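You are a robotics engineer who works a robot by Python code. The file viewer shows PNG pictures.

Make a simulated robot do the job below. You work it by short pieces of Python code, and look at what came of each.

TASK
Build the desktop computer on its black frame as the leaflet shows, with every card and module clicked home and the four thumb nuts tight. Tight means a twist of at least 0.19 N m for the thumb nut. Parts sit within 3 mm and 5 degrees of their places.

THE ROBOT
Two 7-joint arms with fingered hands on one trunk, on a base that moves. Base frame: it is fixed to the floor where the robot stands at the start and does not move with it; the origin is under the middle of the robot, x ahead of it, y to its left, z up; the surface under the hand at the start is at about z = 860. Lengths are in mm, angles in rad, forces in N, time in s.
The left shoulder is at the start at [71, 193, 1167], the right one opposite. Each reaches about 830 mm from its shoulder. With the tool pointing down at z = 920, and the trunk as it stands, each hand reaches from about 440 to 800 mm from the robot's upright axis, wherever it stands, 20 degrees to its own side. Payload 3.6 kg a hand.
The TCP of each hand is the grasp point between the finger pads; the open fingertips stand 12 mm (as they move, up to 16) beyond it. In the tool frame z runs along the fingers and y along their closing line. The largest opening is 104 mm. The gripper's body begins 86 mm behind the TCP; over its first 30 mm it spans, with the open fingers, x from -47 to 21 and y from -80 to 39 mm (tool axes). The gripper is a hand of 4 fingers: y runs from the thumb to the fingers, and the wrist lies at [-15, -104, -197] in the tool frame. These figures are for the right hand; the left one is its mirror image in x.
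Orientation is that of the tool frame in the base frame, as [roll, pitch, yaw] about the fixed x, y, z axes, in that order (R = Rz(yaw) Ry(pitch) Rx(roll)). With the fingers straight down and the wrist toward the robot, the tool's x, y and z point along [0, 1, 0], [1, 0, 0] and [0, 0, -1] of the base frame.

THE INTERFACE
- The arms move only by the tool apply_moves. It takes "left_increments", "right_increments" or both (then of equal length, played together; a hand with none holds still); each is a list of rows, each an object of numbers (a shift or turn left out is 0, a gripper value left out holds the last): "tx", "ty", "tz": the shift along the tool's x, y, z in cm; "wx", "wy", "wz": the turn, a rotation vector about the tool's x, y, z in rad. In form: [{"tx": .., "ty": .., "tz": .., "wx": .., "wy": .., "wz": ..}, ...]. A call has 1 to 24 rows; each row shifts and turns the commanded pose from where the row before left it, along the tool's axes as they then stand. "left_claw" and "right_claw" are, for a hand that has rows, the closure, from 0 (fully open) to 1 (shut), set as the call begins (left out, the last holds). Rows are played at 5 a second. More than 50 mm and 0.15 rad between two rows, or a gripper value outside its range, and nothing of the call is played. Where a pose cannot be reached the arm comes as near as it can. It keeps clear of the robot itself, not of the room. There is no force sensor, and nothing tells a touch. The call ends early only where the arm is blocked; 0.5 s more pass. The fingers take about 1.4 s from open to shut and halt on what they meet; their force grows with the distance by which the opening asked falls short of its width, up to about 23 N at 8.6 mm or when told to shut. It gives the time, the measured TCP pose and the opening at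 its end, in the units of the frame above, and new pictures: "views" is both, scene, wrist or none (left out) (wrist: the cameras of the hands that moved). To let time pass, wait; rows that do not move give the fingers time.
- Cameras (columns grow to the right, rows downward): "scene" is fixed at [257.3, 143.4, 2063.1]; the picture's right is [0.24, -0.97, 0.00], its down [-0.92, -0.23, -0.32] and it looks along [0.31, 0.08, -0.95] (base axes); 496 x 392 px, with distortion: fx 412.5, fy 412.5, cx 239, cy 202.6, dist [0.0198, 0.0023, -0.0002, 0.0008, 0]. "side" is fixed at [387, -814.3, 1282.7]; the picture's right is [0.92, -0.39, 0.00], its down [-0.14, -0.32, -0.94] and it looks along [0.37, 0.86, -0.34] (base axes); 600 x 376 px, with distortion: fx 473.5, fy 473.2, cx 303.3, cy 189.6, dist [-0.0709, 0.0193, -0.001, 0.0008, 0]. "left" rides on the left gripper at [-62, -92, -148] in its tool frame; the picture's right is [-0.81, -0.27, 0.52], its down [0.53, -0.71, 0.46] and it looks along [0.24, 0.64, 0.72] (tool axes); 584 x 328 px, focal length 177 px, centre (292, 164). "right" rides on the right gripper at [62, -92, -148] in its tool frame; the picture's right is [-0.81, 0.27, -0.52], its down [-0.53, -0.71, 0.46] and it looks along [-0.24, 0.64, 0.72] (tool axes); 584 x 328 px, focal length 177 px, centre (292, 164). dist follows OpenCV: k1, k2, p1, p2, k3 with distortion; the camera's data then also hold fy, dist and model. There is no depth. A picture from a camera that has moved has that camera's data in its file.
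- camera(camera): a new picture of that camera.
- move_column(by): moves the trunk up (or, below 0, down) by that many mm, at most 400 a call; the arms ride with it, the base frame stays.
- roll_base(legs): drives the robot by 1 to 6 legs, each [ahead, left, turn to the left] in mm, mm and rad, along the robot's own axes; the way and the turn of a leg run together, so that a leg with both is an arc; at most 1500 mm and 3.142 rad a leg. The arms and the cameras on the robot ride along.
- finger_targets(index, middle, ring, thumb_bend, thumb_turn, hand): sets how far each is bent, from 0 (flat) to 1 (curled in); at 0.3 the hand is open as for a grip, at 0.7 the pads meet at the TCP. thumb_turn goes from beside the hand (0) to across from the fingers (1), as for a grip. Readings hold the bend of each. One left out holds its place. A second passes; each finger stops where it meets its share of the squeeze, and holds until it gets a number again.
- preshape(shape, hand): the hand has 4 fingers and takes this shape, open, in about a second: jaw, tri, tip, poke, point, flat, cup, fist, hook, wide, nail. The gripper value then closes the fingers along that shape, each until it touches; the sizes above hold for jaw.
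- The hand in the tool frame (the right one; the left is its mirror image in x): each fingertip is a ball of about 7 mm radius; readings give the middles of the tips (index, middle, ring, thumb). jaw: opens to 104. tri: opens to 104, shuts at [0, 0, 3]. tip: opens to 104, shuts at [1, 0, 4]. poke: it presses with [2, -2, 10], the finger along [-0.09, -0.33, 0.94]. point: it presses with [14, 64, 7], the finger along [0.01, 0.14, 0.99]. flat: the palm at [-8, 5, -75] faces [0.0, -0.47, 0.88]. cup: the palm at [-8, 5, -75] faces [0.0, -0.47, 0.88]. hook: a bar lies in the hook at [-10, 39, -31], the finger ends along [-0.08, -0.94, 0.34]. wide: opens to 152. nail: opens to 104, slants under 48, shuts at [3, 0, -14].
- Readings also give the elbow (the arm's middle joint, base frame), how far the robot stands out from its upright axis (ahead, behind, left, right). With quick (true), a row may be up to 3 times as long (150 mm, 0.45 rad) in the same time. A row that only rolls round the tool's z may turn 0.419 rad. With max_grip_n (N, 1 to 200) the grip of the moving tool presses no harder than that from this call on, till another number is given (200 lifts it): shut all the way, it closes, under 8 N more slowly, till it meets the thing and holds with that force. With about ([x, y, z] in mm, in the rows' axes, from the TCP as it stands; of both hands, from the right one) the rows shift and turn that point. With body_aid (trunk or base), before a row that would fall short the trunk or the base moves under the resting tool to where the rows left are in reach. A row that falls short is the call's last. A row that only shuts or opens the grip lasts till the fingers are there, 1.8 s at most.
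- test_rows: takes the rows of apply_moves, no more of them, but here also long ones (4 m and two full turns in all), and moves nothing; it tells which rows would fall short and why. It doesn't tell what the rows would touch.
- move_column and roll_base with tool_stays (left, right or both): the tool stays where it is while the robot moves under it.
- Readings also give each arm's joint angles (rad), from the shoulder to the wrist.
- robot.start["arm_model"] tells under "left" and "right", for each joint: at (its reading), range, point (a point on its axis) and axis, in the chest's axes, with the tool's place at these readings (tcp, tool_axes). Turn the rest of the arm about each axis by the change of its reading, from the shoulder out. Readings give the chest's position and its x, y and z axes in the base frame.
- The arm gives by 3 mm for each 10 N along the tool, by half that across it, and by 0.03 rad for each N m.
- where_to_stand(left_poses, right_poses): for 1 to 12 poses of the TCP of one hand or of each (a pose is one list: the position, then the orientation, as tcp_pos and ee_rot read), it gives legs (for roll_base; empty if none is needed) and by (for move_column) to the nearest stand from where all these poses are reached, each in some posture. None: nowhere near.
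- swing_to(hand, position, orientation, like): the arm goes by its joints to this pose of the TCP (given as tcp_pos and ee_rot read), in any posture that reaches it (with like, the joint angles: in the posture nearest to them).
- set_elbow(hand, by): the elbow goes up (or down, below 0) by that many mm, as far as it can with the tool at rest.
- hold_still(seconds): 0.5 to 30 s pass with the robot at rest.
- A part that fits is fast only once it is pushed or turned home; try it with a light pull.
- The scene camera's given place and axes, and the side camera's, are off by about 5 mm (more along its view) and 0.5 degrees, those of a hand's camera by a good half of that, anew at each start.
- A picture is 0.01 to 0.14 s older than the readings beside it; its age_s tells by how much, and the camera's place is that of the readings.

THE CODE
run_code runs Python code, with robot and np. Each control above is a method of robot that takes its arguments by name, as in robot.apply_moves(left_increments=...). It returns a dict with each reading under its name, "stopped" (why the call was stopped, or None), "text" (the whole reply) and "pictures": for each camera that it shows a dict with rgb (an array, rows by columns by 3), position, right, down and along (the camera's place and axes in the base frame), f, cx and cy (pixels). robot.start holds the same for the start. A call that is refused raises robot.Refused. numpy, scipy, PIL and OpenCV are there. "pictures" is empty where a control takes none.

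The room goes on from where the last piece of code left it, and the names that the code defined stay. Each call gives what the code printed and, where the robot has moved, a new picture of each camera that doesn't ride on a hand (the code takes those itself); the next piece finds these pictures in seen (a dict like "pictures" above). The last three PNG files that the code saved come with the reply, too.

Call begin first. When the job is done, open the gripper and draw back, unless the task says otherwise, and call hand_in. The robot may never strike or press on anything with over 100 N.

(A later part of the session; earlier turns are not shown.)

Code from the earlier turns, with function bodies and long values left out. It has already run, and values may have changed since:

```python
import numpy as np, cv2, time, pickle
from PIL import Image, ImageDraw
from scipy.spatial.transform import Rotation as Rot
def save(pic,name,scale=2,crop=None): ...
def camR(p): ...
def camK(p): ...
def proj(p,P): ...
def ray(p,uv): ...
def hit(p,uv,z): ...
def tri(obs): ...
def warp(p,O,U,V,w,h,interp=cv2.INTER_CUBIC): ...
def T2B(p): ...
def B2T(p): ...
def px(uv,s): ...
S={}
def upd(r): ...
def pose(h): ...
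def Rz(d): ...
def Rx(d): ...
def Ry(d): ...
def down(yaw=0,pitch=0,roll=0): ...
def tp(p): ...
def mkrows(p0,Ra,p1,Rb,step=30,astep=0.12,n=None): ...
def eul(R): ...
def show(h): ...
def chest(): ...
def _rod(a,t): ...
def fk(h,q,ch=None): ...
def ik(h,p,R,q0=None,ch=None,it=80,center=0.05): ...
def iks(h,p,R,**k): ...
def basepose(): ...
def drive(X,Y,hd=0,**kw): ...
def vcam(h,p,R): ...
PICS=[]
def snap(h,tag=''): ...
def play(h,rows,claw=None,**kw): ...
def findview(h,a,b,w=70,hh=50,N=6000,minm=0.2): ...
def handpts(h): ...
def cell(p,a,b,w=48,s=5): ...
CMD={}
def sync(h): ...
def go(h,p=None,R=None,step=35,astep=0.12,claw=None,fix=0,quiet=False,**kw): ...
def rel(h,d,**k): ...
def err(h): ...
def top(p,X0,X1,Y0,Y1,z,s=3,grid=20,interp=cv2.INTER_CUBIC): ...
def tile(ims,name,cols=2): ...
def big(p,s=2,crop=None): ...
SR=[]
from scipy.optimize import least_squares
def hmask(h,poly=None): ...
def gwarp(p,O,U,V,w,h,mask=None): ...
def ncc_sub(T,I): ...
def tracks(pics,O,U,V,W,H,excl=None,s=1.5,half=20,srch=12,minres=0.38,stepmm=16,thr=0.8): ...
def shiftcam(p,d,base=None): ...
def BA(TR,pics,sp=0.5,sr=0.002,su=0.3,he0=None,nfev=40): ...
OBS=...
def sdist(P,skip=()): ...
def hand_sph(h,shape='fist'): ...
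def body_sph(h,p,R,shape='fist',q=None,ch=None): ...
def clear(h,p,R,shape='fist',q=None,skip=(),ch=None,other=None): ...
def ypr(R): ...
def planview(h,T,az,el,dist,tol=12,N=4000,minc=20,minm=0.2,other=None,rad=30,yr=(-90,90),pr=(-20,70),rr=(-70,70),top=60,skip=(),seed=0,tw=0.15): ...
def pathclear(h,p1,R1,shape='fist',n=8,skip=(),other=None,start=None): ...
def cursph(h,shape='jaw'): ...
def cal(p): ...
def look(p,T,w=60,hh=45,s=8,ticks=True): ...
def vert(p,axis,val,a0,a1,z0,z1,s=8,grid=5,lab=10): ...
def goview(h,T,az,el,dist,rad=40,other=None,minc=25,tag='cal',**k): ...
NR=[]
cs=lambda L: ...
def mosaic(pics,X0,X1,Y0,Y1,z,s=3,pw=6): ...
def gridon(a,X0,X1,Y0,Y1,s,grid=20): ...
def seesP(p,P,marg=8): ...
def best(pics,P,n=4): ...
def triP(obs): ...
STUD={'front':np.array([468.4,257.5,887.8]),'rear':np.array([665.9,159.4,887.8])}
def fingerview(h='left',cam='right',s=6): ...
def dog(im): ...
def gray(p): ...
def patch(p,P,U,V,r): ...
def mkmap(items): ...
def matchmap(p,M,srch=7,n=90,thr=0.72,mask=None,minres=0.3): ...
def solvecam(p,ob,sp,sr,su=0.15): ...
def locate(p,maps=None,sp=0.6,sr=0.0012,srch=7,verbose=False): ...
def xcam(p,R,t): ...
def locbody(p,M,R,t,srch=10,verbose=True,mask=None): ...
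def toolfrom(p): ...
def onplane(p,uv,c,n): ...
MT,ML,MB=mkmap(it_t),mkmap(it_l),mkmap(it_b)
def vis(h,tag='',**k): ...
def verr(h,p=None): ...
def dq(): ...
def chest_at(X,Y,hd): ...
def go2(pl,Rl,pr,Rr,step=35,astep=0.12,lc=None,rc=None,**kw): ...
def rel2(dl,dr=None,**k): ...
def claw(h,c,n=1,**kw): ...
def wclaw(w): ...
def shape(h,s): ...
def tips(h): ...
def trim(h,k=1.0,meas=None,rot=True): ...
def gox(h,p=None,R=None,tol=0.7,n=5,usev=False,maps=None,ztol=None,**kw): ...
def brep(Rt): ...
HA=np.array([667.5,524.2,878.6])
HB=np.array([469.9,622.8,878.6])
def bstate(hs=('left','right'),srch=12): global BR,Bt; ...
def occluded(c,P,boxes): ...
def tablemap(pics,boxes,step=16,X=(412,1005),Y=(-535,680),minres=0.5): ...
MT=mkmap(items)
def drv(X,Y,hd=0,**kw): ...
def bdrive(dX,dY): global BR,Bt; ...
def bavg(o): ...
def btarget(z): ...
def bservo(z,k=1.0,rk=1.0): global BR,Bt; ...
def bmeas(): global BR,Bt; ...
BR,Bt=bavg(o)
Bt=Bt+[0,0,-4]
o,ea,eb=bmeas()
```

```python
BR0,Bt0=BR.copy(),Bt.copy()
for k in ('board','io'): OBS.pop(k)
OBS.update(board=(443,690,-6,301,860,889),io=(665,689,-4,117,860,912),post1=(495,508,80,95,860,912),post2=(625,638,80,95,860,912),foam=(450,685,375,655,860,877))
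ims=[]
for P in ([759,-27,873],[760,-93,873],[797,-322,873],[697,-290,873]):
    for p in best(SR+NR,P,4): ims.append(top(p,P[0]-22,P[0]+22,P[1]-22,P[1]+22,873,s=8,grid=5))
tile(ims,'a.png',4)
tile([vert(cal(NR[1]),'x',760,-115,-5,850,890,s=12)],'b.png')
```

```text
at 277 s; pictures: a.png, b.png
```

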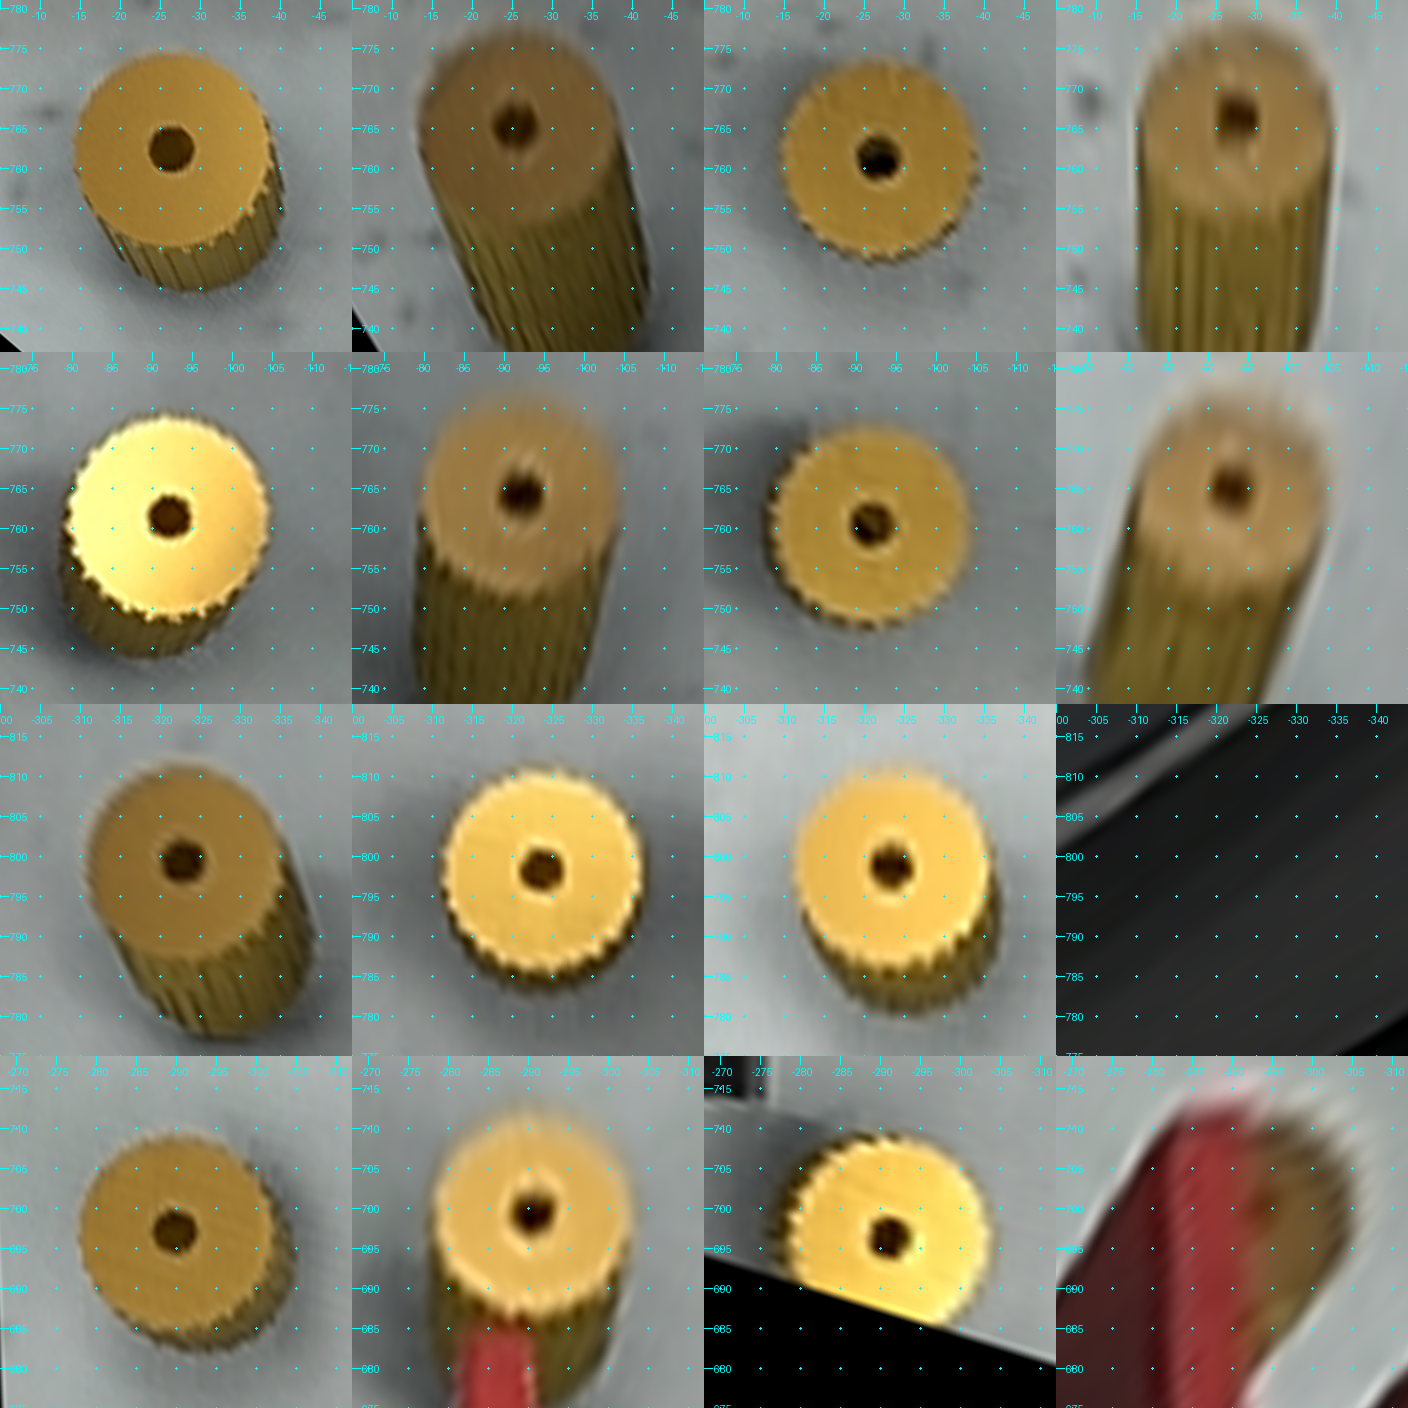

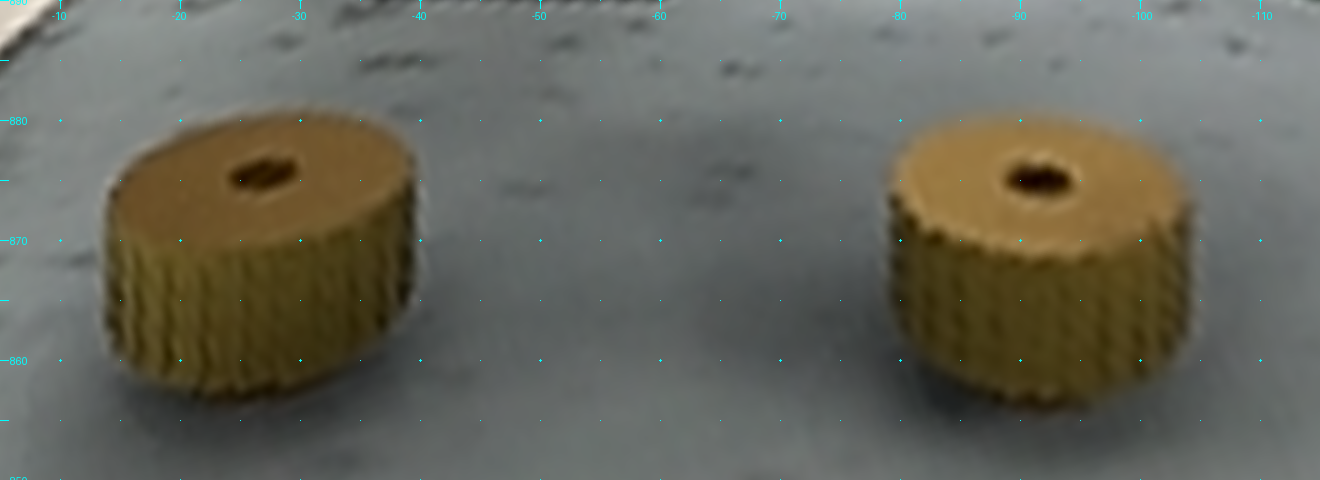

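```python
NUT=[np.array(p) for p in([761.3,-27.2,875],[760.6,-91.8,875],[797.8,-323.3,875],[696.3,-290.4,875])]
go2([560,380,1060],down(10,10,0),[620,-100,1010],down(0,0,0)); shape('left','fist')
drv(125,0,0); print(S['stands out'],S['clock'])
print(iks('right',[761,-27,873],down()))
gox('right',[760.5,-27.2,905],down(),claw=wclaw(38),usev=True,n=2); show('right')
p=PICS[-1]; tile([big(p,2)],'a.png')
```

```text
base [128.4  -0.3  -0.2]
[602.0, 260.0, 501.0, 421.0] 282.8
ep 0.0 er 0.000 marg 0.51 q [ 1.63  0.11 -2.03  0.9   1.01 -0.72  1.26] elb [ 458. -204. 1205.] wr [ 657.  -42. 1070.]
gox right it 2 e [ 1.  -0.7  0.3] [ 4.  1. -1.]
right pos [761.2 -27.9 904.4] ypr [-0.  -0.2  0.2] w 37.5 q [1.688, 0.159, -1.993, 1.009, 1.005, -0.784, 1.264] elb [ 463. -220. 1228.] t 285.2
at 285 s; pictures: scene, side, a.png
```

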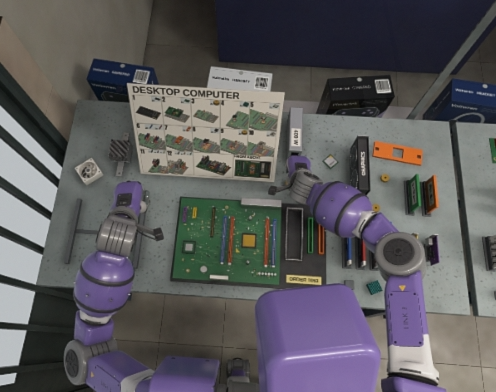

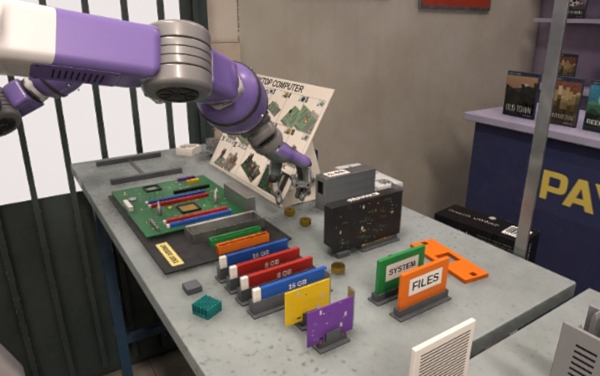

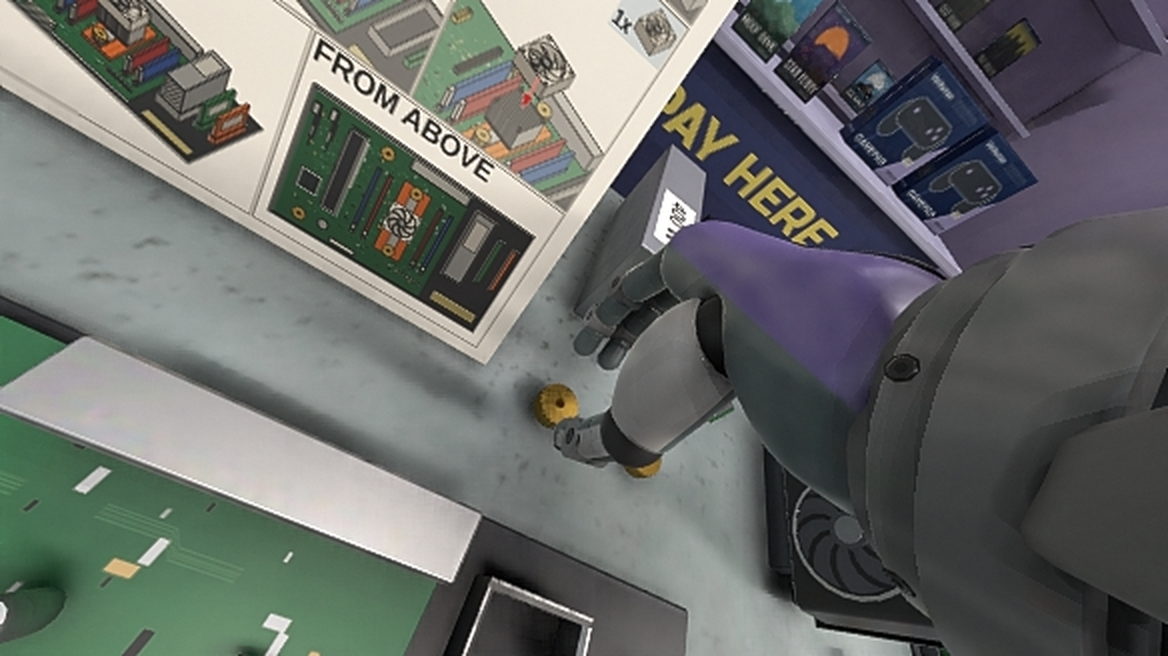

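```python
lib14 = r'''
def Box(x0,x1,y0,y1,z0,z1,**k): return dict(k,t='box',lo=np.array([x0,y0,z0],float),hi=np.array([x1,y1,z1],float))
def Cyl(x,y,r,z0,z1,**k): return dict(k,t='cyl',c=np.array([x,y],float),r=r,z0=z0,z1=z1)
def Circ(x,y,r,z): return dict(t='circ',c=np.array([x,y],float),r=r,z=z)
def Rect(x0,x1,y0,y1,z): return dict(t='rect',b=(x0,x1,y0,y1),z=z)
def msamples(model,c,ds=1.5):
    "visible edge samples (point, tangent) in the body frame for a camera at c"
    P=[];T=[];I=[]
    def seg(a,b,k):
        a=np.array(a,float);b=np.array(b,float);L=np.linalg.norm(b-a);n=max(2,int(L/ds))
        for t in (np.arange(n)+.5)/n: P.append(a+(b-a)*t);T.append((b-a)/L);I.append(k)
    for k,m in enumerate(model):
        if m.get('ghost'): continue
        if m['t']=='box':
            B=[m['lo'],m['hi']]
            for ax in range(3):
                u,v=[i for i in range(3) if i!=ax]
                for i in(0,1):
                    for j in(0,1):
                        if (c[u]-B[i][u])*(2*i-1)>0 or (c[v]-B[j][v])*(2*j-1)>0:
                            a=B[0].copy();a[u]=B[i][u];a[v]=B[j][v];b=a.copy();b[ax]=B[1][ax]
                            if m.get('nobot') and ax!=2 and a[2]==B[0][2]: continue
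                            seg(a,b,k)
        elif m['t']=='rect':
            x0,x1,y0,y1=m['b'];z=m['z'];q=[(x0,y0,z),(x1,y0,z),(x1,y1,z),(x0,y1,z)]
            if c[2]>z:
                for i in range(4): seg(q[i],q[(i+1)%4],k)
        else:
            r=m['r'];n=max(10,int(2*np.pi*r/ds))
            for a in np.arange(n)*2*np.pi/n:
                u=np.array([np.cos(a),np.sin(a)]);q=m['c']+r*u;side=(c[:2]-q)@u>0;t=np.array([-u[1],u[0],0])
                if m['t']=='circ':
                    if c[2]>m['z']: P.append(np.r_[q,m['z']]);T.append(t);I.append(k)
                    continue
                if side or c[2]>m['z1']: P.append(np.r_[q,m['z1']]);T.append(t);I.append(k)
                if (side or c[2]<m['z0']) and not m.get('nobot'): P.append(np.r_[q,m['z0']]);T.append(t);I.append(k)
            if m['t']=='cyl':
                d=c[:2]-m['c'];L=np.linalg.norm(d)
                if L>r:
                    for s in(1,-1):
                        a=np.arctan2(d[1],d[0])+s*np.arccos(r/L);q=m['c']+r*np.array([np.cos(a),np.sin(a)]);seg(np.r_[q,m['z0']],np.r_[q,m['z1']],k)
    P=np.array(P);T=np.array(T);I=np.array(I);ok=np.ones(len(P),bool)
    for k,m in enumerate(model):
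        if m['t']=='box': lo,hi=m['lo']+.2,m['hi']-.2
        elif m['t']=='cyl': lo,hi=np.r_[m['c']-.8*m['r'],m['z0']+.2],np.r_[m['c']+.8*m['r'],m['z1']-.2]
        else: continue
        D=c-P;D=np.where(np.abs(D)<1e-9,1e-9,D);t1=(lo-P)/D;t2=(hi-P)/D;tn=np.minimum(t1,t2).max(1);tf=np.maximum(t1,t2).min(1)
        ok&=~((tn<tf)&(tf>0)&(tn<1)&(I!=k))
    return P[ok],T[ok]
def fingersph(h,P,R,tp_):
    s=-1 if h=='left' else 1; L=[]
    for i,t in enumerate(tp_):
        L.append((*t,8.5))
        if t[2]<-30: continue
        if i<3: L+=[(t[0],t[1]+4,t[2]-6,8.5),(t[0],t[1]+8,t[2]-12,9),(t[0],t[1]+11,t[2]-22,8.5),(t[0],t[1]*.8+19,t[2]-37,10),(t[0],t[1]*.6+22,-52,10)]
        else: L+=[(t[0],t[1]-4,t[2]-8,9),(t[0],t[1]-8,t[2]-18,11),(t[0],t[1]*.8-14,-30,11),(t[0],t[1]*.6-22,-45,13),(t[0],t[1]*.4-28,-60,17),(t[0],-36,-78,22)]
    L=np.array(L+[(-12*s,-10,-100,42)]); return P+L[:,:3]@R.T,L[:,3]
def handocc(): return [fingersph(h,*pose(h),np.array(S[h+'_fingertips'])) for h in('left','right')]
def wsamples(p,model,R,t,ds=1.5):
    P,T=msamples(model,(p['position']-t)@R,ds); W=P@R.T+t; ok=(W-p['position'])@p['along']>15
    uv=proj(p,W); ok&=(uv[:,0]>4)&(uv[:,0]<p['rgb'].shape[1]-5)&(uv[:,1]>4)&(uv[:,1]<p['rgb'].shape[0]-5)
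    for C,r in p.get('occ',[]):
        D=W-p['position'];L=np.linalg.norm(D,axis=1);D=D/L[:,None];V=C-p['position'];s=D@V.T;d2=(V*V).sum(1)[None]-s*s
        ok&=~((d2<r[None]**2)&(s<L[:,None]+2)&(s>0)).any(1)
    return P[ok],T[ok]
def fitm(pics,model,R,t,sp=(3,3,3),sr=(.05,.05,.05),srch=(5,3,2,1.5),ming=10,verbose=True):
    R00,t00=R.copy(),np.array(t,float); x=np.zeros(6); sg=np.maximum(np.r_[sp,sr].astype(float),1e-5)
    def pz(x): return Rot.from_rotvec(x[3:]*sg[3:]).as_matrix()@R00,t00+x[:3]*sg[:3]
    for s in srch:
        R,t=pz(x); obs=[]
        for p in pics:
            P,T=wsamples(p,model,R,t)
            if len(P)==0: continue
            W=P@R.T+t;uv=proj(p,W);tg=proj(p,W+0.5*T@R.T)-uv;ln=np.linalg.norm(tg,axis=1)+1e-9;tg/=ln[:,None];nr=np.c_[-tg[:,1],tg[:,0]]
            a=np.arange(-s-1,s+1.01,0.25); G=0
            for o in(-.7,0,.7):
                Q=(uv[:,None]+a[None,:,None]*nr[:,None]+o*tg[:,None]).astype(np.float32); G=G+cv2.remap(np.sqrt(p['rgb'].astype(np.float32)*128),Q[...,0],Q[...,1],cv2.INTER_CUBIC)/3
            g=np.linalg.norm(G[:,4:]-G[:,:-4],axis=2);a=a[2:-2]
            pk=np.zeros_like(g,bool);pk[:,1:-1]=(g[:,1:-1]>=g[:,:-2])&(g[:,1:-1]>=g[:,2:])
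            sc=np.where(pk,g*np.exp(-.5*(a/s)**2),0);j=sc.argmax(1);gm=g[np.arange(len(g)),j];ok=(sc.max(1)>0)&(gm>ming)
            obs.append((p,P[ok],(uv+a[j][:,None]*nr)[ok],nr[ok],np.minimum(gm[ok]/30,1)*np.minimum(ln[ok]*2,1)))
        def res(x):
            R,t=pz(x); return np.concatenate([((proj(p,P@R.T+t)-uv)*nr).sum(1) for p,P,uv,nr,w in obs])
        w0=np.concatenate([o[4] for o in obs]); w=w0
        for it in range(4):
            x=least_squares(lambda x:np.r_[res(x)*np.sqrt(w)/0.8,x],x,max_nfev=5).x; e=res(x); w=w0/(1+(e/max(.35,s/5))**2)**2
    R,t=pz(x)
    if verbose: print('fit',t.round(2),'rot',Rot.from_matrix(R).as_euler('ZYX',degrees=True).round(1),'n',[len(o[1]) for o in obs],'inl',(np.abs(e)<.5).mean().round(2))
    return R,t
def overlay(p,T,w=30,hh=25,s=10,items=()):
    T=np.array(T,float); im=look(p,T,w,hh,s); d=T-p['position']; L=np.linalg.norm(d); d/=L; r=np.cross(d,[0,0,1]) if abs(d[2])<0.95 else np.array([0,-1.,0])-d*(-d[1]); r/=np.linalg.norm(r); dn=np.cross(d,r); dr=ImageDraw.Draw(im)
    for (model,R,t),col in zip(items,('lime','red','cyan','magenta')):
        P,_=wsamples(p,model,R,np.array(t,float),1.2)
        if len(P)==0: continue
        V=P@R.T+t-p['position']; V=V*(L/(V@d))[:,None]
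        for u,v in zip((V@r+w)*s,(V@dn+hh)*s): dr.rectangle([u-.5,v-.5,u+.5,v+.5],fill=col)
    return im
def vis(h,tag='',**k):
    p=locate(snap(h,tag),**k); p['tool']=toolfrom(p); p['occ']=handocc(); return p
I3=np.eye(3)
'''
open('lib14.py','w').write(lib14); exec(lib14)
mNUT=[Cyl(0,0,12,-13,0,nobot=1),Circ(0,0,2.7,0)]
p=vis('right'); R_,t_=fitm([p],mNUT,I3,NUT[0],sp=(2,2,.01),sr=(0,0,0)); ims=[overlay(p,t_,items=[(mNUT,R_,t_)])]
go('right',[t_[0]-0.5,t_[1],880],step=8,quiet=True); gox('right',[t_[0]-0.5,t_[1],873.5],usev=True,n=4)
claw('right',1,max_grip_n=10); upd(robot.hold_still(seconds=1)); print(S['right_width'],S['right_fingertips'])
rel('right',[0,0,40],step=8); p=vis('right'); P,R=p['tool']; R_,t_=fitm([p],mNUT,I3,P+[0.5,0,1.5],sp=(2,2,1),sr=(.03,.03,0)); print((t_-P)@R); ims.append(overlay(p,t_,items=[(mNUT,R_,t_)])); print(S['right_width'],S['right_fingertips'])
tile(ims,'a.png')
```

```text
fit [760.96 -26.75 875.  ] rot [0. 0. 0.] n [58] inl 0.86
gox right it 4 e [-2.6  0.1 -1.7] [4. 2. 4.]
17.9 [[8.9, 14.4, 3.1], [-9.0, 14.2, 4.3], [-25.2, -5.1, -64.6], [0.0, -18.5, 3.2]]
fit [758.41 -27.17 917.03] rot [0.  0.3 0.2] n [49] inl 0.84
[ 0.27784581  0.94870092 -1.5191891 ]
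17.9 [[8.9, 14.4, 3.1], [-9.0, 14.2, 4.3], [-25.2, -5.1, -64.6], [0.0, -18.5, 3.2]]
at 293 s; pictures: scene, side, a.png
```

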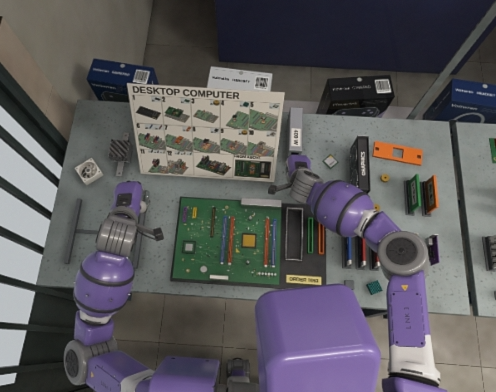

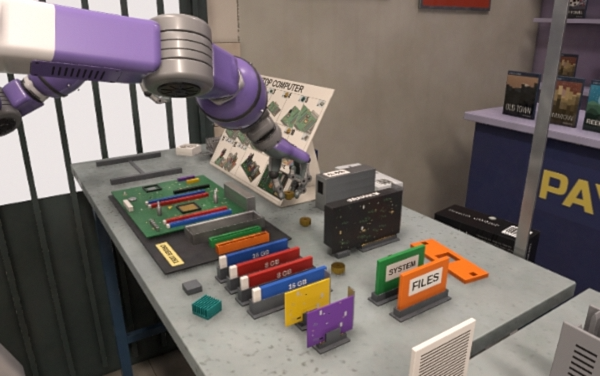

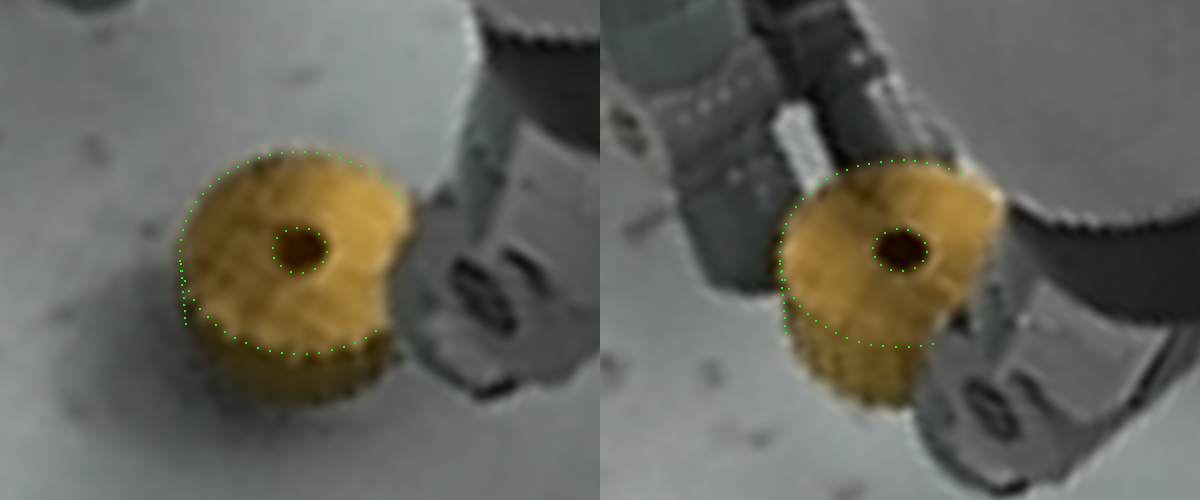

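```python
BW=[None]
def xmap(M,R,t): return dict(P=M['P']@R.T+t,U=M['U']@R.T,V=M['V']@R.T,T=M['T'])
for b in [(125,100,0),(125,160,0),(110,160,15),(110,60,15)]:
    ch=chest_at(*b); print(b,[(y,round(ik('right',np.array([666,159,895.]),down(y),ch=ch)['marg'],2)) for y in (90,70,45,0,-45,-70)])
go('right',[680,-20,980],quiet=True); go('right',[660,20,980],down(45),quiet=True)
go('left',[560,300,1060],quiet=True)
drv(125,130,0); show('right'); show('left')
```

```text
(125, 100, 0) [(90, np.float64(0.49)), (70, np.float64(0.61)), (45, np.float64(0.45)), (0, np.float64(0.47)), (-45, np.float64(0.24)), (-70, np.float64(0.0))]
(125, 160, 0) [(90, np.float64(0.66)), (70, np.float64(0.7)), (45, np.float64(0.45)), (0, np.float64(0.51)), (-45, np.float64(0.43)), (-70, np.float64(0.24))]
(110, 160, 15) [(90, np.float64(0.74)), (70, np.float64(0.56)), (45, np.float64(0.45)), (0, np.float64(0.47)), (-45, np.float64(0.51)), (-70, np.float64(0.45))]
(110, 60, 15) [(90, np.float64(0.79)), (70, np.float64(0.56)), (45, np.float64(0.45)), (0, np.float64(0.53)), (-45, np.float64(0.43)), (-70, np.float64(0.17))]
base [124.1 121.7   0.3]
right pos [655.  151.7 980.8] ypr [45.2 -0.1  0.2] w 19.1 q [1.943, 0.372, -2.063, 1.548, 1.309, -0.539, 0.609] elb [ 449. -154. 1297.] t 299.2
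left pos [ 557.5  431.4 1059. ] ypr [9.6 9.9 0.5] w 0.1 q [0.422, 0.778, 0.052, 2.335, 0.517, -1.607, 0.585] elb [ 218.  539. 1067.] t 299.2
at 299 s; pictures: scene, side
```

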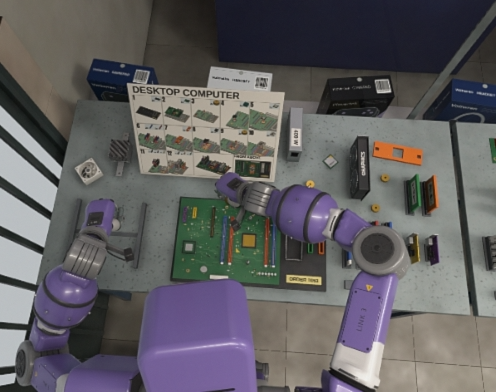

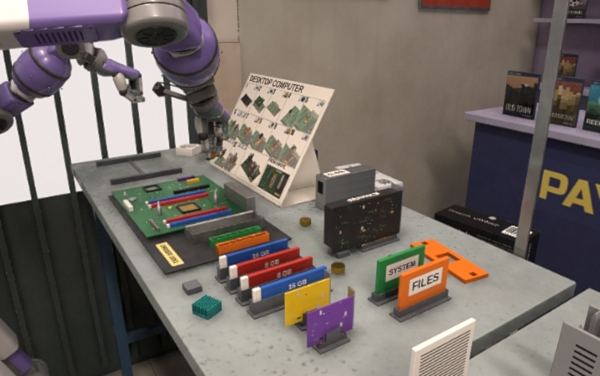

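```python
def sweep(h,P,yaws,shape='shut'):
    A=[];q=None
    for y in yaws:
        for dz in(0,50):
            r=ik(h,np.array(P,float)+[0,0,dz],down(y),q0=q); q=r['q']; A.append(body_sph(h,np.array(P,float)+[0,0,dz],down(y),shape,q))
    return np.vstack([a[0] for a in A]),np.concatenate([a[1] for a in A])
go('right',[665,159,925],down(50),quiet=True); trim('right',.7)
oth=sweep('right',[666,159,895],(55,25,0,-25,-45))
p=goview('left',[666,159,892],115,14,(120,220),rad=28,other=oth,minc=22,N=12000,tol=25)
show('left')
mSTUD=[Cyl(0,0,2.4,-8,0,nobot=1),Circ(0,0,5,-8.3)]
WORLD=[MT,ML,xmap(MB,BR0,Bt0)]
pl=vis('left',verbose=True); pr=vis('right',verbose=True)
P,R=pr['tool']; Rn,tn=fitm([pl,pr],mNUT,I3,P+R@[0.3,1,-1.5],sp=(2,2,2),sr=(.05,.05,0)); print('nut in tool',((tn-P)@R).round(2))
Rs,ts=fitm([pl,pr],mSTUD,I3,STUD['rear'],sp=(1,1,1),sr=(0,0,0),srch=(2,1.5))
tile([overlay(p,[666,159,905],32,32,9,[(mNUT,Rn,tn),(mSTUD,Rs,ts)]) for p in(pl,pr)],'a.png')
```

```text
view left res 1.44 [797. 269. 959.] [-72.8  44.4  36.7] q [ 1.35  0.61 -1.64  0.88  0.65  0.64  0.24] clear (22.3, 'leaf')
left pos [797.7 269.  951.9] ypr [-73.   43.7  36.6] w 0.1 q [0.908, 0.295, -0.225, 0.857, 1.969, -0.806, -2.105] elb [ 356.  402. 1058.] t 305.4
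loc n 44 / 50 med 0.14 d [-0.1 -0.7 -0.1  2.3 -2.   2.3]
loc n 160 / 195 med 0.18 d [-0.1  1.1  0.2  1.5  0.1 -0.7]
fit [663.86 156.45 928.49] rot [-0.   0.1 -1.2] n [35, 45] inl 0.7
nut in tool [-1.18 -0.01 -2.28]
fit [666.13 159.8  887.98] rot [ 0. -0.  0.] n [37, 37] inl 0.59
at 305 s; pictures: scene, side, a.png
```

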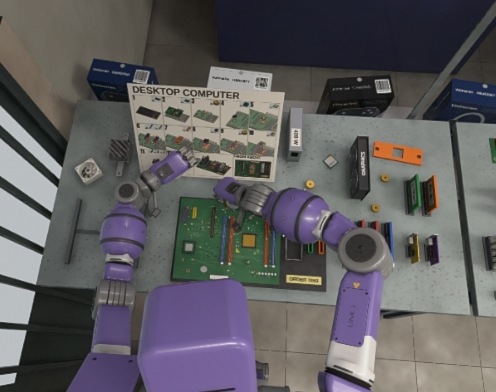

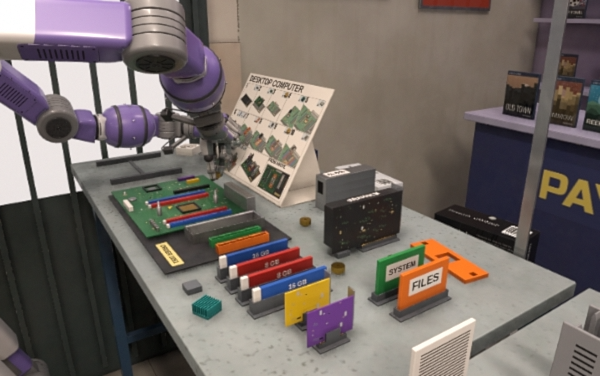

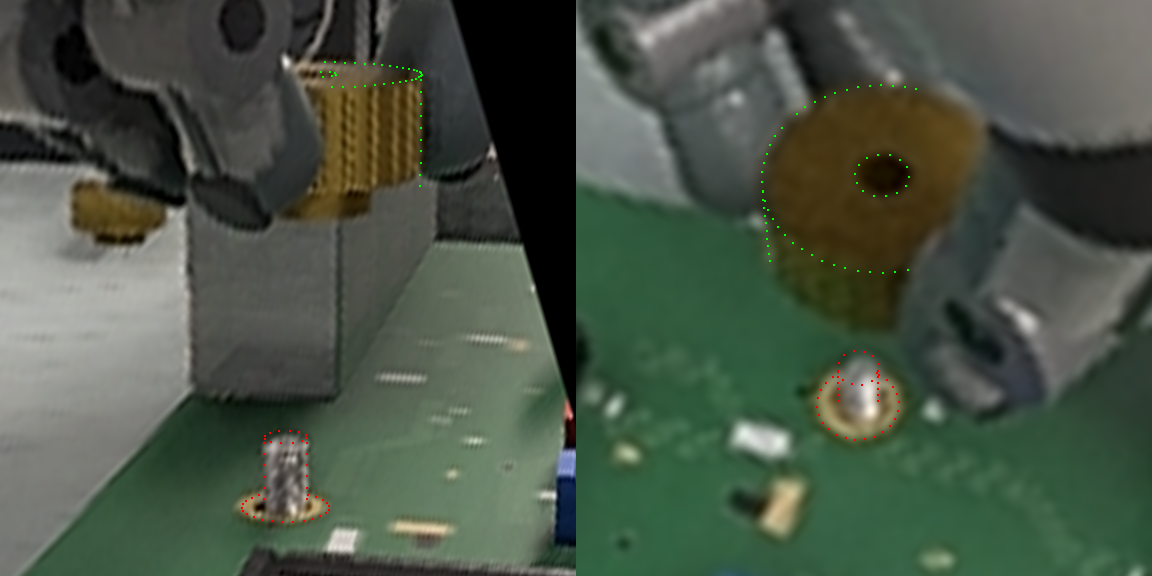

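```python
print(locbody(pr,ML,I3,np.zeros(3))[1].round(1), np.round(clear('left',*pose('left'))[0]),err('left'))
a=locate(PICS[pr['id']],maps=[ML],verbose=True);a=locate(PICS[pr['id']],maps=[MT,WORLD[2]],verbose=True)
mNUT=[Cyl(0,0,12,-12,0),Circ(0,0,2.7,0),Cyl(0,0,5.6,-15,-12)]
HELD={}
def meas(h,model,cams=('left','right'),sp=(1.5,1.5,1.5),sr=(.04,.04,.04),upd_=True,verbose=False,**k):
    ps={c:vis(c) for c in set(cams)|{h}}; P,R=ps[h]['tool']; Ri,ti=HELD[h]
    Rn,tn=fitm([ps[c] for c in cams],model,R@Ri,P+R@ti,sp=sp,sr=sr,verbose=verbose,**k)
    if upd_: HELD[h]=(R.T@Rn,R.T@(tn-P))
    return Rn,tn,ps
def hold(h,pic,Rn,tn): P,R=pic['tool']; HELD[h]=(R.T@Rn,R.T@(tn-P))
def servo(h,target,tol=0.5,ztol=1.0,n=12,Rt=None,step=5,pt=(0,0,0),verbose=True):
    "bring point pt of the held body to target, by the hand's own located camera"
    target=np.array(target,float); L=[]
    for i in range(n+1):
        p=vis(h); P,R=p['tool']; Rn=R@HELD[h][0]; tn=P+R@HELD[h][1]+Rn@np.array(pt,float); e=target-tn
        rv=Rot.from_matrix(Rt@Rn.T).as_rotvec() if Rt is not None else np.zeros(3); L.append((-e).round(1))
        if (np.linalg.norm(e[:2])<tol and abs(e[2])<ztol and np.linalg.norm(rv)<0.008) or i==n: break
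        k=1.0 if np.linalg.norm(e)>4 else 0.45; kr=1.0 if np.linalg.norm(rv)>0.015 else 0.5; D=Rot.from_rotvec(rv*kr).as_matrix()
        go(h,CMD[h][0]+k*e+(D-I3)@(P-tn),D@CMD[h][1],step=step,quiet=True)
    if verbose: print('servo',len(L),*L[-4:],'rot',(-rv*1e3).round(0))
    return p
hold('right',pr,Rn,tn)
servo('right',[666.05,159.6,906],tol=1.5)
Rn,tn,ps=meas('right',mNUT,sr=(.05,.05,0),verbose=True); print(HELD['right'][1].round(2))
servo('right',[666.05,159.6,904.5],tol=0.45,ztol=1.2,n=20)
Rn,tn,ps=meas('right',mNUT,sr=(.05,.05,0),verbose=True)
tile([overlay(ps[c],[666,159,895],25,25,10,[(mNUT,Rn,tn),(mSTUD,Rs,ts)]) for c in('left','right')],'a.png')
```

```text
body n 48 / 48 med 0.06
[-4.3  0.7  2.6] 18.0 [ 0.7  0.2 -7.  10.7  5.6 -5. ]
loc n 46 / 48 med 0.11 d [ 0.2  0.8  0.9  0.9  1.2 -1.2]
loc n 116 / 147 med 0.19 d [-0.2  1.   0.2  1.3  0.1 -1.5]
servo 6 [-1.3 -1.1  0.7] [-2.7 -0.9 -1.5] [-0.1  0.4  1.3] [-0.3 -0.9 -0.5] rot [-0. -0. -0.]
fit [664.72 159.66 905.17] rot [-0.1  0.4 -1.4] n [50, 56] inl 0.73
[ 0.19  0.02 -2.  ]
servo 21 [-2.3 -1.9  0.9] [ 0.2  0.9 -0.8] [-1.1 -1.4  1.1] [ 1.7 -0.  -0.9] rot [-0. -0. -0.]
fit [667.35 160.45 903.44] rot [ 0.1  0.4 -1. ] n [51, 59] inl 0.7
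at 319 s; pictures: scene, side, a.png
```

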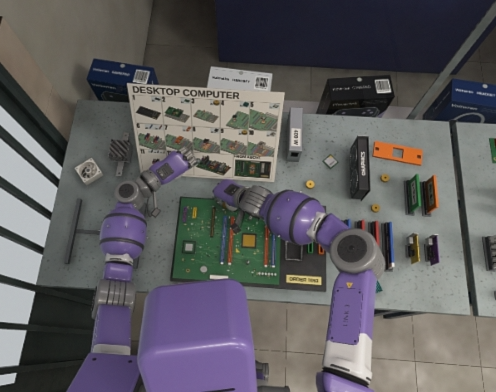

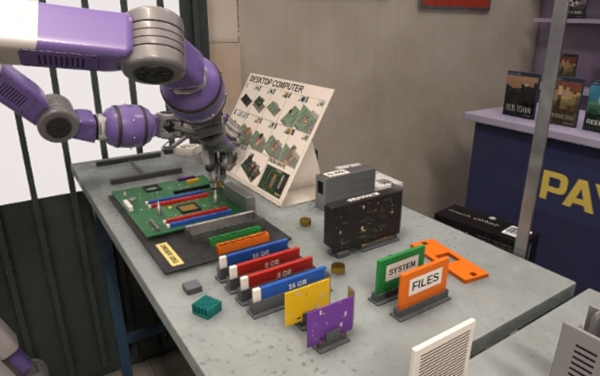

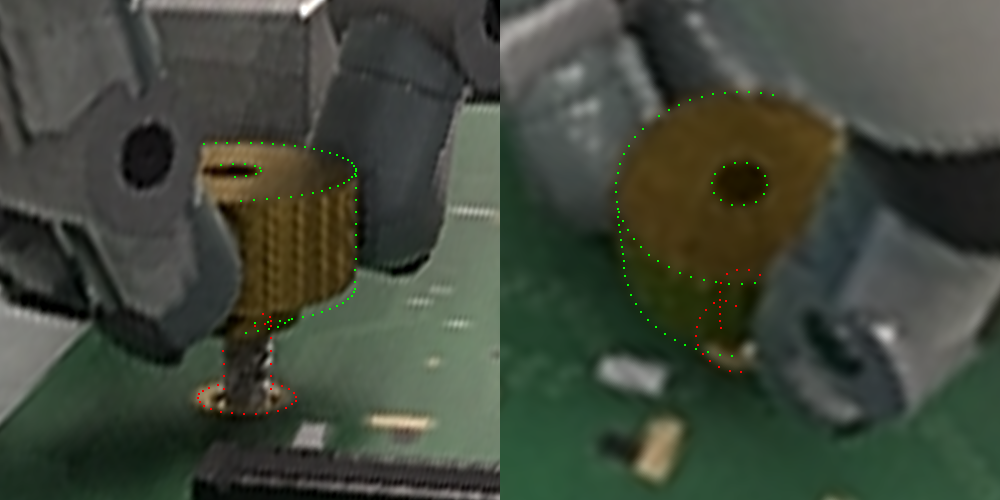

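```python
rel('right',[0,0,15],step=5,quiet=True)
def logsteps(h,seq):
    P0=pose(h)[0]; C0=CMD[h][0].copy(); q0=np.array(S[h+'_joint angles']); c0=np.array(S['chest position'])
    for d in seq:
        t=S['clock']; rel(h,d,quiet=True); print((CMD[h][0]-C0).round(1),(pose(h)[0]-P0).round(1),((np.array(S[h+'_joint angles'])-q0)*1e3).round().astype(int),(np.array(S['chest position'])-c0).round(1),round(S['clock']-t,1))
logsteps('right',[(0.5,0,0)]*14+[(-0.5,0,0)]*14)
```

```text
[0.5 0.  0. ] [0.  0.2 0. ] [ 0  0  0 -2  2  0 -1] [0. 0. 0.] 0.2
[1. 0. 0.] [2. 2. 0.] [-2 -3  2 -9  8  0 -8] [0.1 0.1 0. ] 0.4
[1.5 0.  0. ] [ 2.6  1.3 -1. ] [ -4  -5   4 -14  14   0 -15] [0. 0. 0.] 0.4
[2. 0. 0.] [ 2.4  2.1 -1. ] [ -2  -5   6 -12  14  -1 -14] [0. 0. 0.] 0.5
[2.5 0.  0. ] [ 3.5  1.1 -0.8] [ -4  -7   7 -19  21  -3 -24] [0. 0. 0.] 0.4
[3. 0. 0.] [ 3.5  1.2 -0.9] [ -4  -7   7 -19  21  -3 -22] [0. 0. 0.] 0.3
[3.5 0.  0. ] [ 3.4  1.2 -0.9] [ -4  -7   7 -17  21  -1 -22] [0. 0. 0.] 0.3
[4. 0. 0.] [ 6.   1.8 -1.1] [  3 -17 -12 -31  47  13 -36] [-0.2  0.   0.3] 0.7
[4.5 0.  0. ] [ 6.6  1.3 -2.1] [  2 -19 -10 -38  56  11 -47] [-0.2  0.   0.3] 0.5
[5. 0. 0.] [ 6.6  1.3 -2.1] [  0 -19 -10 -38  54  11 -47] [-0.2  0.   0.3] 0.3
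[5.5 0.  0. ] [ 7.   0.9 -1.6] [  0 -16 -10 -37  56  13 -49] [-0.2 -0.1  0.3] 0.6
[6. 0. 0.] [ 7.7  2.5 -1.6] [ -4 -19  -8 -42  59  13 -54] [-0.1  0.   0.3] 0.7
[6.5 0.  0. ] [ 8.7  1.3 -1.9] [ -5 -17  -7 -47  66  11 -64] [-0.1 -0.1  0.3] 0.4
[7. 0. 0.] [ 7.9  1.  -2. ] [ -4 -17  -3 -47  70   9 -68] [-0.2  0.   0.3] 0.8
[6.5 0.  0. ] [ 7.9  0.9 -2. ] [ -4 -17  -3 -47  70   9 -68] [-0.2  0.   0.3] 0.3
[6. 0. 0.] [ 8.3  0.4 -1.4] [ -2 -16  -5 -42  61   9 -59] [-0.2  0.   0.3] 0.5
[5.5 0.  0. ] [ 8.3  0.3 -1.4] [ -2 -16  -5 -42  61   9 -59] [-0.2  0.   0.3] 0.3
[5. 0. 0.] [ 8.1 -0.3 -1.2] [ -2 -14  -7 -37  54  11 -50] [-0.2  0.   0.3] 0.4
[4.5 0.  0. ] [ 5.6  0.2 -0.8] [  0 -12  -8 -31  47  11 -42] [-0.2  0.   0.3] 0.5
[4. 0. 0.] [ 6.7  1.5 -1. ] [  2 -12  -7 -30  47   9 -42] [-0.2  0.   0.3] 0.5
[3.5 0.  0. ] [ 4.5  0.9 -0.5] [  2 -12  -8 -28  43   9 -36] [-0.2  0.   0.3] 0.7
[3. 0. 0.] [ 4.8  1.  -1.9] [  0 -12 -10 -24  36  11 -29] [-0.2  0.   0.3] 0.4
[2.5 0.  0. ] [ 4.9  0.8 -1.9] [  0 -12 -10 -24  36  11 -29] [-0.2  0.   0.3] 0.3
[2. 0. 0.] [ 3.6  1.  -1. ] [  3  -9 -10 -16  28  11 -19] [-0.2  0.   0.3] 0.4
[1.5 0.  0. ] [ 3.7  0.8 -1.1] [  3  -9 -10 -17  28  11 -19] [-0.2  0.   0.3] 0.4
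[1. 0. 0.] [ 2.8  1.3 -0.2] [  5  -9 -12 -10  14  11  -3] [-0.2  0.   0.3] 0.6
[0.5 0.  0. ] [ 2.   0.5 -0.2] [  5  -7 -12  -9  15  11  -7] [-0.2  0.   0.3] 0.4
[0. 0. 0.] [ 1.9  0.7 -0.3] [  3  -7 -12  -9  15  11  -7] [-0.2  0.   0.3] 0.3
at 332 s; pictures: scene, side
```

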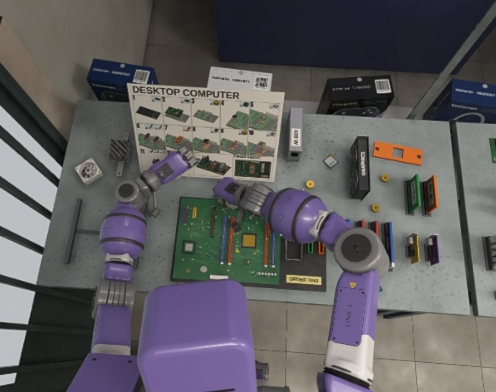

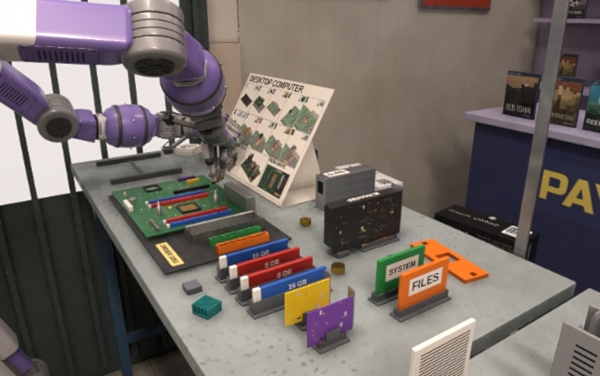

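```python
lib15 = r'''
def path(h,pts,Rs=None,step=30,astep=0.12,claw=None,**kw):
    "several waypoints in one call"
    p,R=CMD[h]; rows=[]
    for i,q in enumerate(pts):
        q=np.array(q,float); R2=R if Rs is None else Rs[i]; rows+=mkrows(p,R,q,R2,step,astep); p,R=q,R2
    r=play(h,rows,claw,**kw); CMD[h]=(p,R)
    if r['stopped']: print(r['text'][:300]); sync(h)
    return r
def servo(h,target,tol=0.6,ztol=1.2,n=10,Rt=None,step=6,pt=(0,0,0),rtol=0.007,verbose=True,body=None,nmin=0):
    "bring point pt of the held body (or of the tool, body=(I3,0)) to target; averages the arm's scatter"
    target=np.array(target,float); L=[]; offs=[]; rots=[]; Ri,ti=body or HELD[h]; a=ti+Ri@np.array(pt,float)
    for i in range(n+1):
        p=vis(h); P,R=p['tool']; cur=P+R@a; e=cur-target
        rv=Rot.from_matrix(R@Ri@Rt.T).as_rotvec() if Rt is not None else np.zeros(3); L.append(e.round(1))
        offs.append(cur-(CMD[h][0]+CMD[h][1]@a)); rots.append(Rot.from_matrix(R@CMD[h][1].T).as_rotvec())
        if (np.linalg.norm(e[:2])<tol and abs(e[2])<ztol and np.linalg.norm(rv)<rtol and i>=nmin) or i==n: break
        w=np.ones(len(offs)); w[0]=0.3 if np.linalg.norm(L[0])>6 else 1
        om=np.average(offs,0,w); rm=np.average(rots,0,w)
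        Rc=CMD[h][1] if Rt is None else Rot.from_rotvec(-rm).as_matrix()@Rt@Ri.T
        pc=target-om-Rc@a
        if np.linalg.norm(pc-CMD[h][0])<2.5: path(h,[pc+[0,0,2.5],pc],[Rc,Rc],step=step)
        else: go(h,pc,Rc,step=step,quiet=True)
    p['off']=np.mean(offs,0); p['e']=e
    if verbose: print('servo',len(L),*L[-3:],'rot',(rv*1e3).round(0))
    return p
'''
open('lib15.py','w').write(lib15); exec(lib15)
p=servo('right',[666.05,159.6,907],tol=0.6,nmin=4)
def nutstate(h='right',cams=('left','right'),S0=None,**k):
    Rn,tn,ps=meas(h,mNUT,cams,sr=(.05,.05,0),**k); print('nut',(tn-S0).round(2),'tilt',np.degrees(Rn[:2,2]).round(1),'in tool',HELD[h][1].round(1),'err',verr(h,ps[h])[:3],'w',S[h+'_width']); return Rn,tn,ps
S0=np.array([666.05,159.6,879.5+15])
Rn,tn,ps=nutstate(S0=S0)
for i in range(3):
    rel('right',[0,0,-2.5],step=2.5,quiet=True); Rn,tn,ps=nutstate(S0=S0)
tile([overlay(ps[c],[666,159,895],25,25,10,[(mNUT,Rn,tn),(mSTUD,Rs,ts)]) for c in('left','right')],'a.png')
```

```text
servo 11 [ 0.6  0.6 -1. ] [-0.7 -0.1 -1.4] [-0.6 -0.3 -1.3] rot [0. 0. 0.]
nut [ 0.27 -0.99 12.28] tilt [-0.1  1.8] in tool [-0.   0.5 -2.9] err [ 0.3 -0.7 -2.2] w 17.2
nut [ 0.41 -1.31 10.66] tilt [0.1 1.4] in tool [ 0.1  0.7 -1.6] err [ 0.4 -1.3  0. ] w 17.2
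nut [ 0.23 -0.84  7.7 ] tilt [1.1 1.1] in tool [ 0.2  0.8 -3.4] err [ 0.2 -1.  -2.2] w 17.8
nut [ 0.15 -0.5   4.9 ] tilt [1.  0.4] in tool [-0.5  1.1 -0.8] err [-0.6 -0.4  0.1] w 17.8
at 342 s; pictures: scene, side, a.png
```

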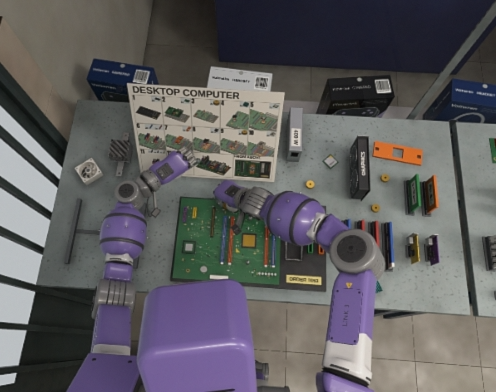

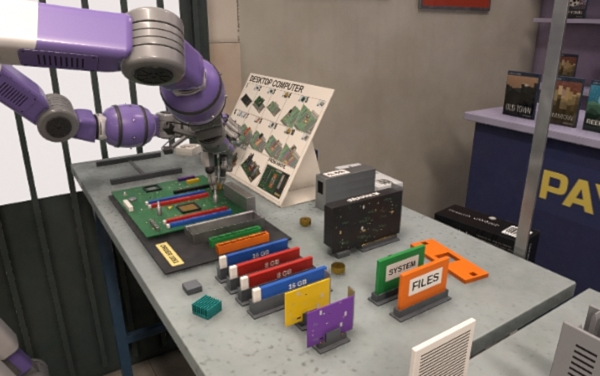

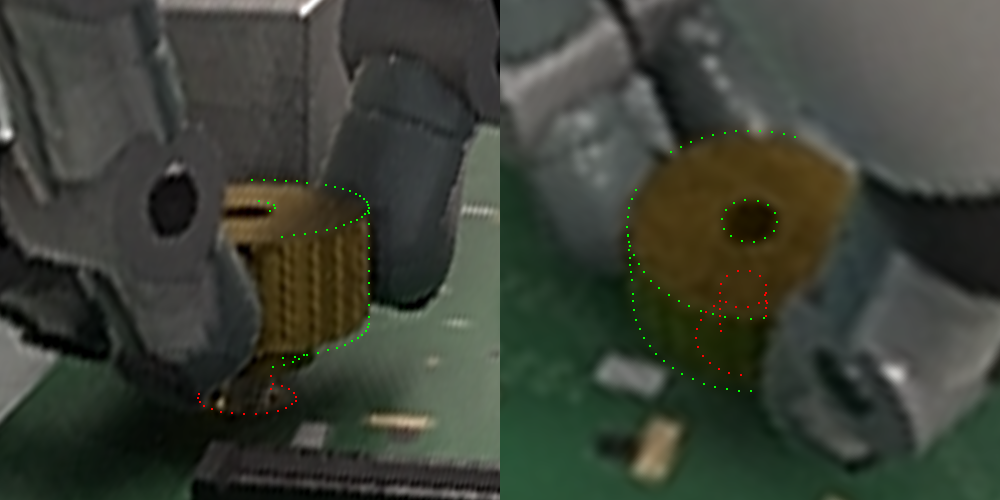

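```python
for i in range(2):
    rel('right',[0,0,-2],step=2.5,quiet=True); Rn,tn,ps=nutstate(S0=S0); print(S['right_fingertips'])
tile([overlay(ps[c],[666,159,890],25,20,10,[(mNUT,Rn,tn)]) for c in('left','right')],'a.png')
```

```text
nut [ 0.27 -0.35  4.46] tilt [1.7 0.3] in tool [-0.5  1.4 -0.5] err [-0.6 -0.5  2. ] w 17.6
[[9.5, 12.8, 4.0], [-7.7, 15.0, 3.2], [-25.6, -4.0, -65.1], [1.3, -18.0, 1.7]]
nut [ 0.08 -0.14  3.18] tilt [0.5 0.3] in tool [-0.9  0.9 -1.4] err [-0.8  0.3  1.7] w 17.7
[[9.5, 12.8, 4.0], [-7.7, 15.0, 3.2], [-25.6, -4.0, -65.1], [1.3, -18.0, 1.7]]
at 343 s; pictures: scene, side, a.png
```

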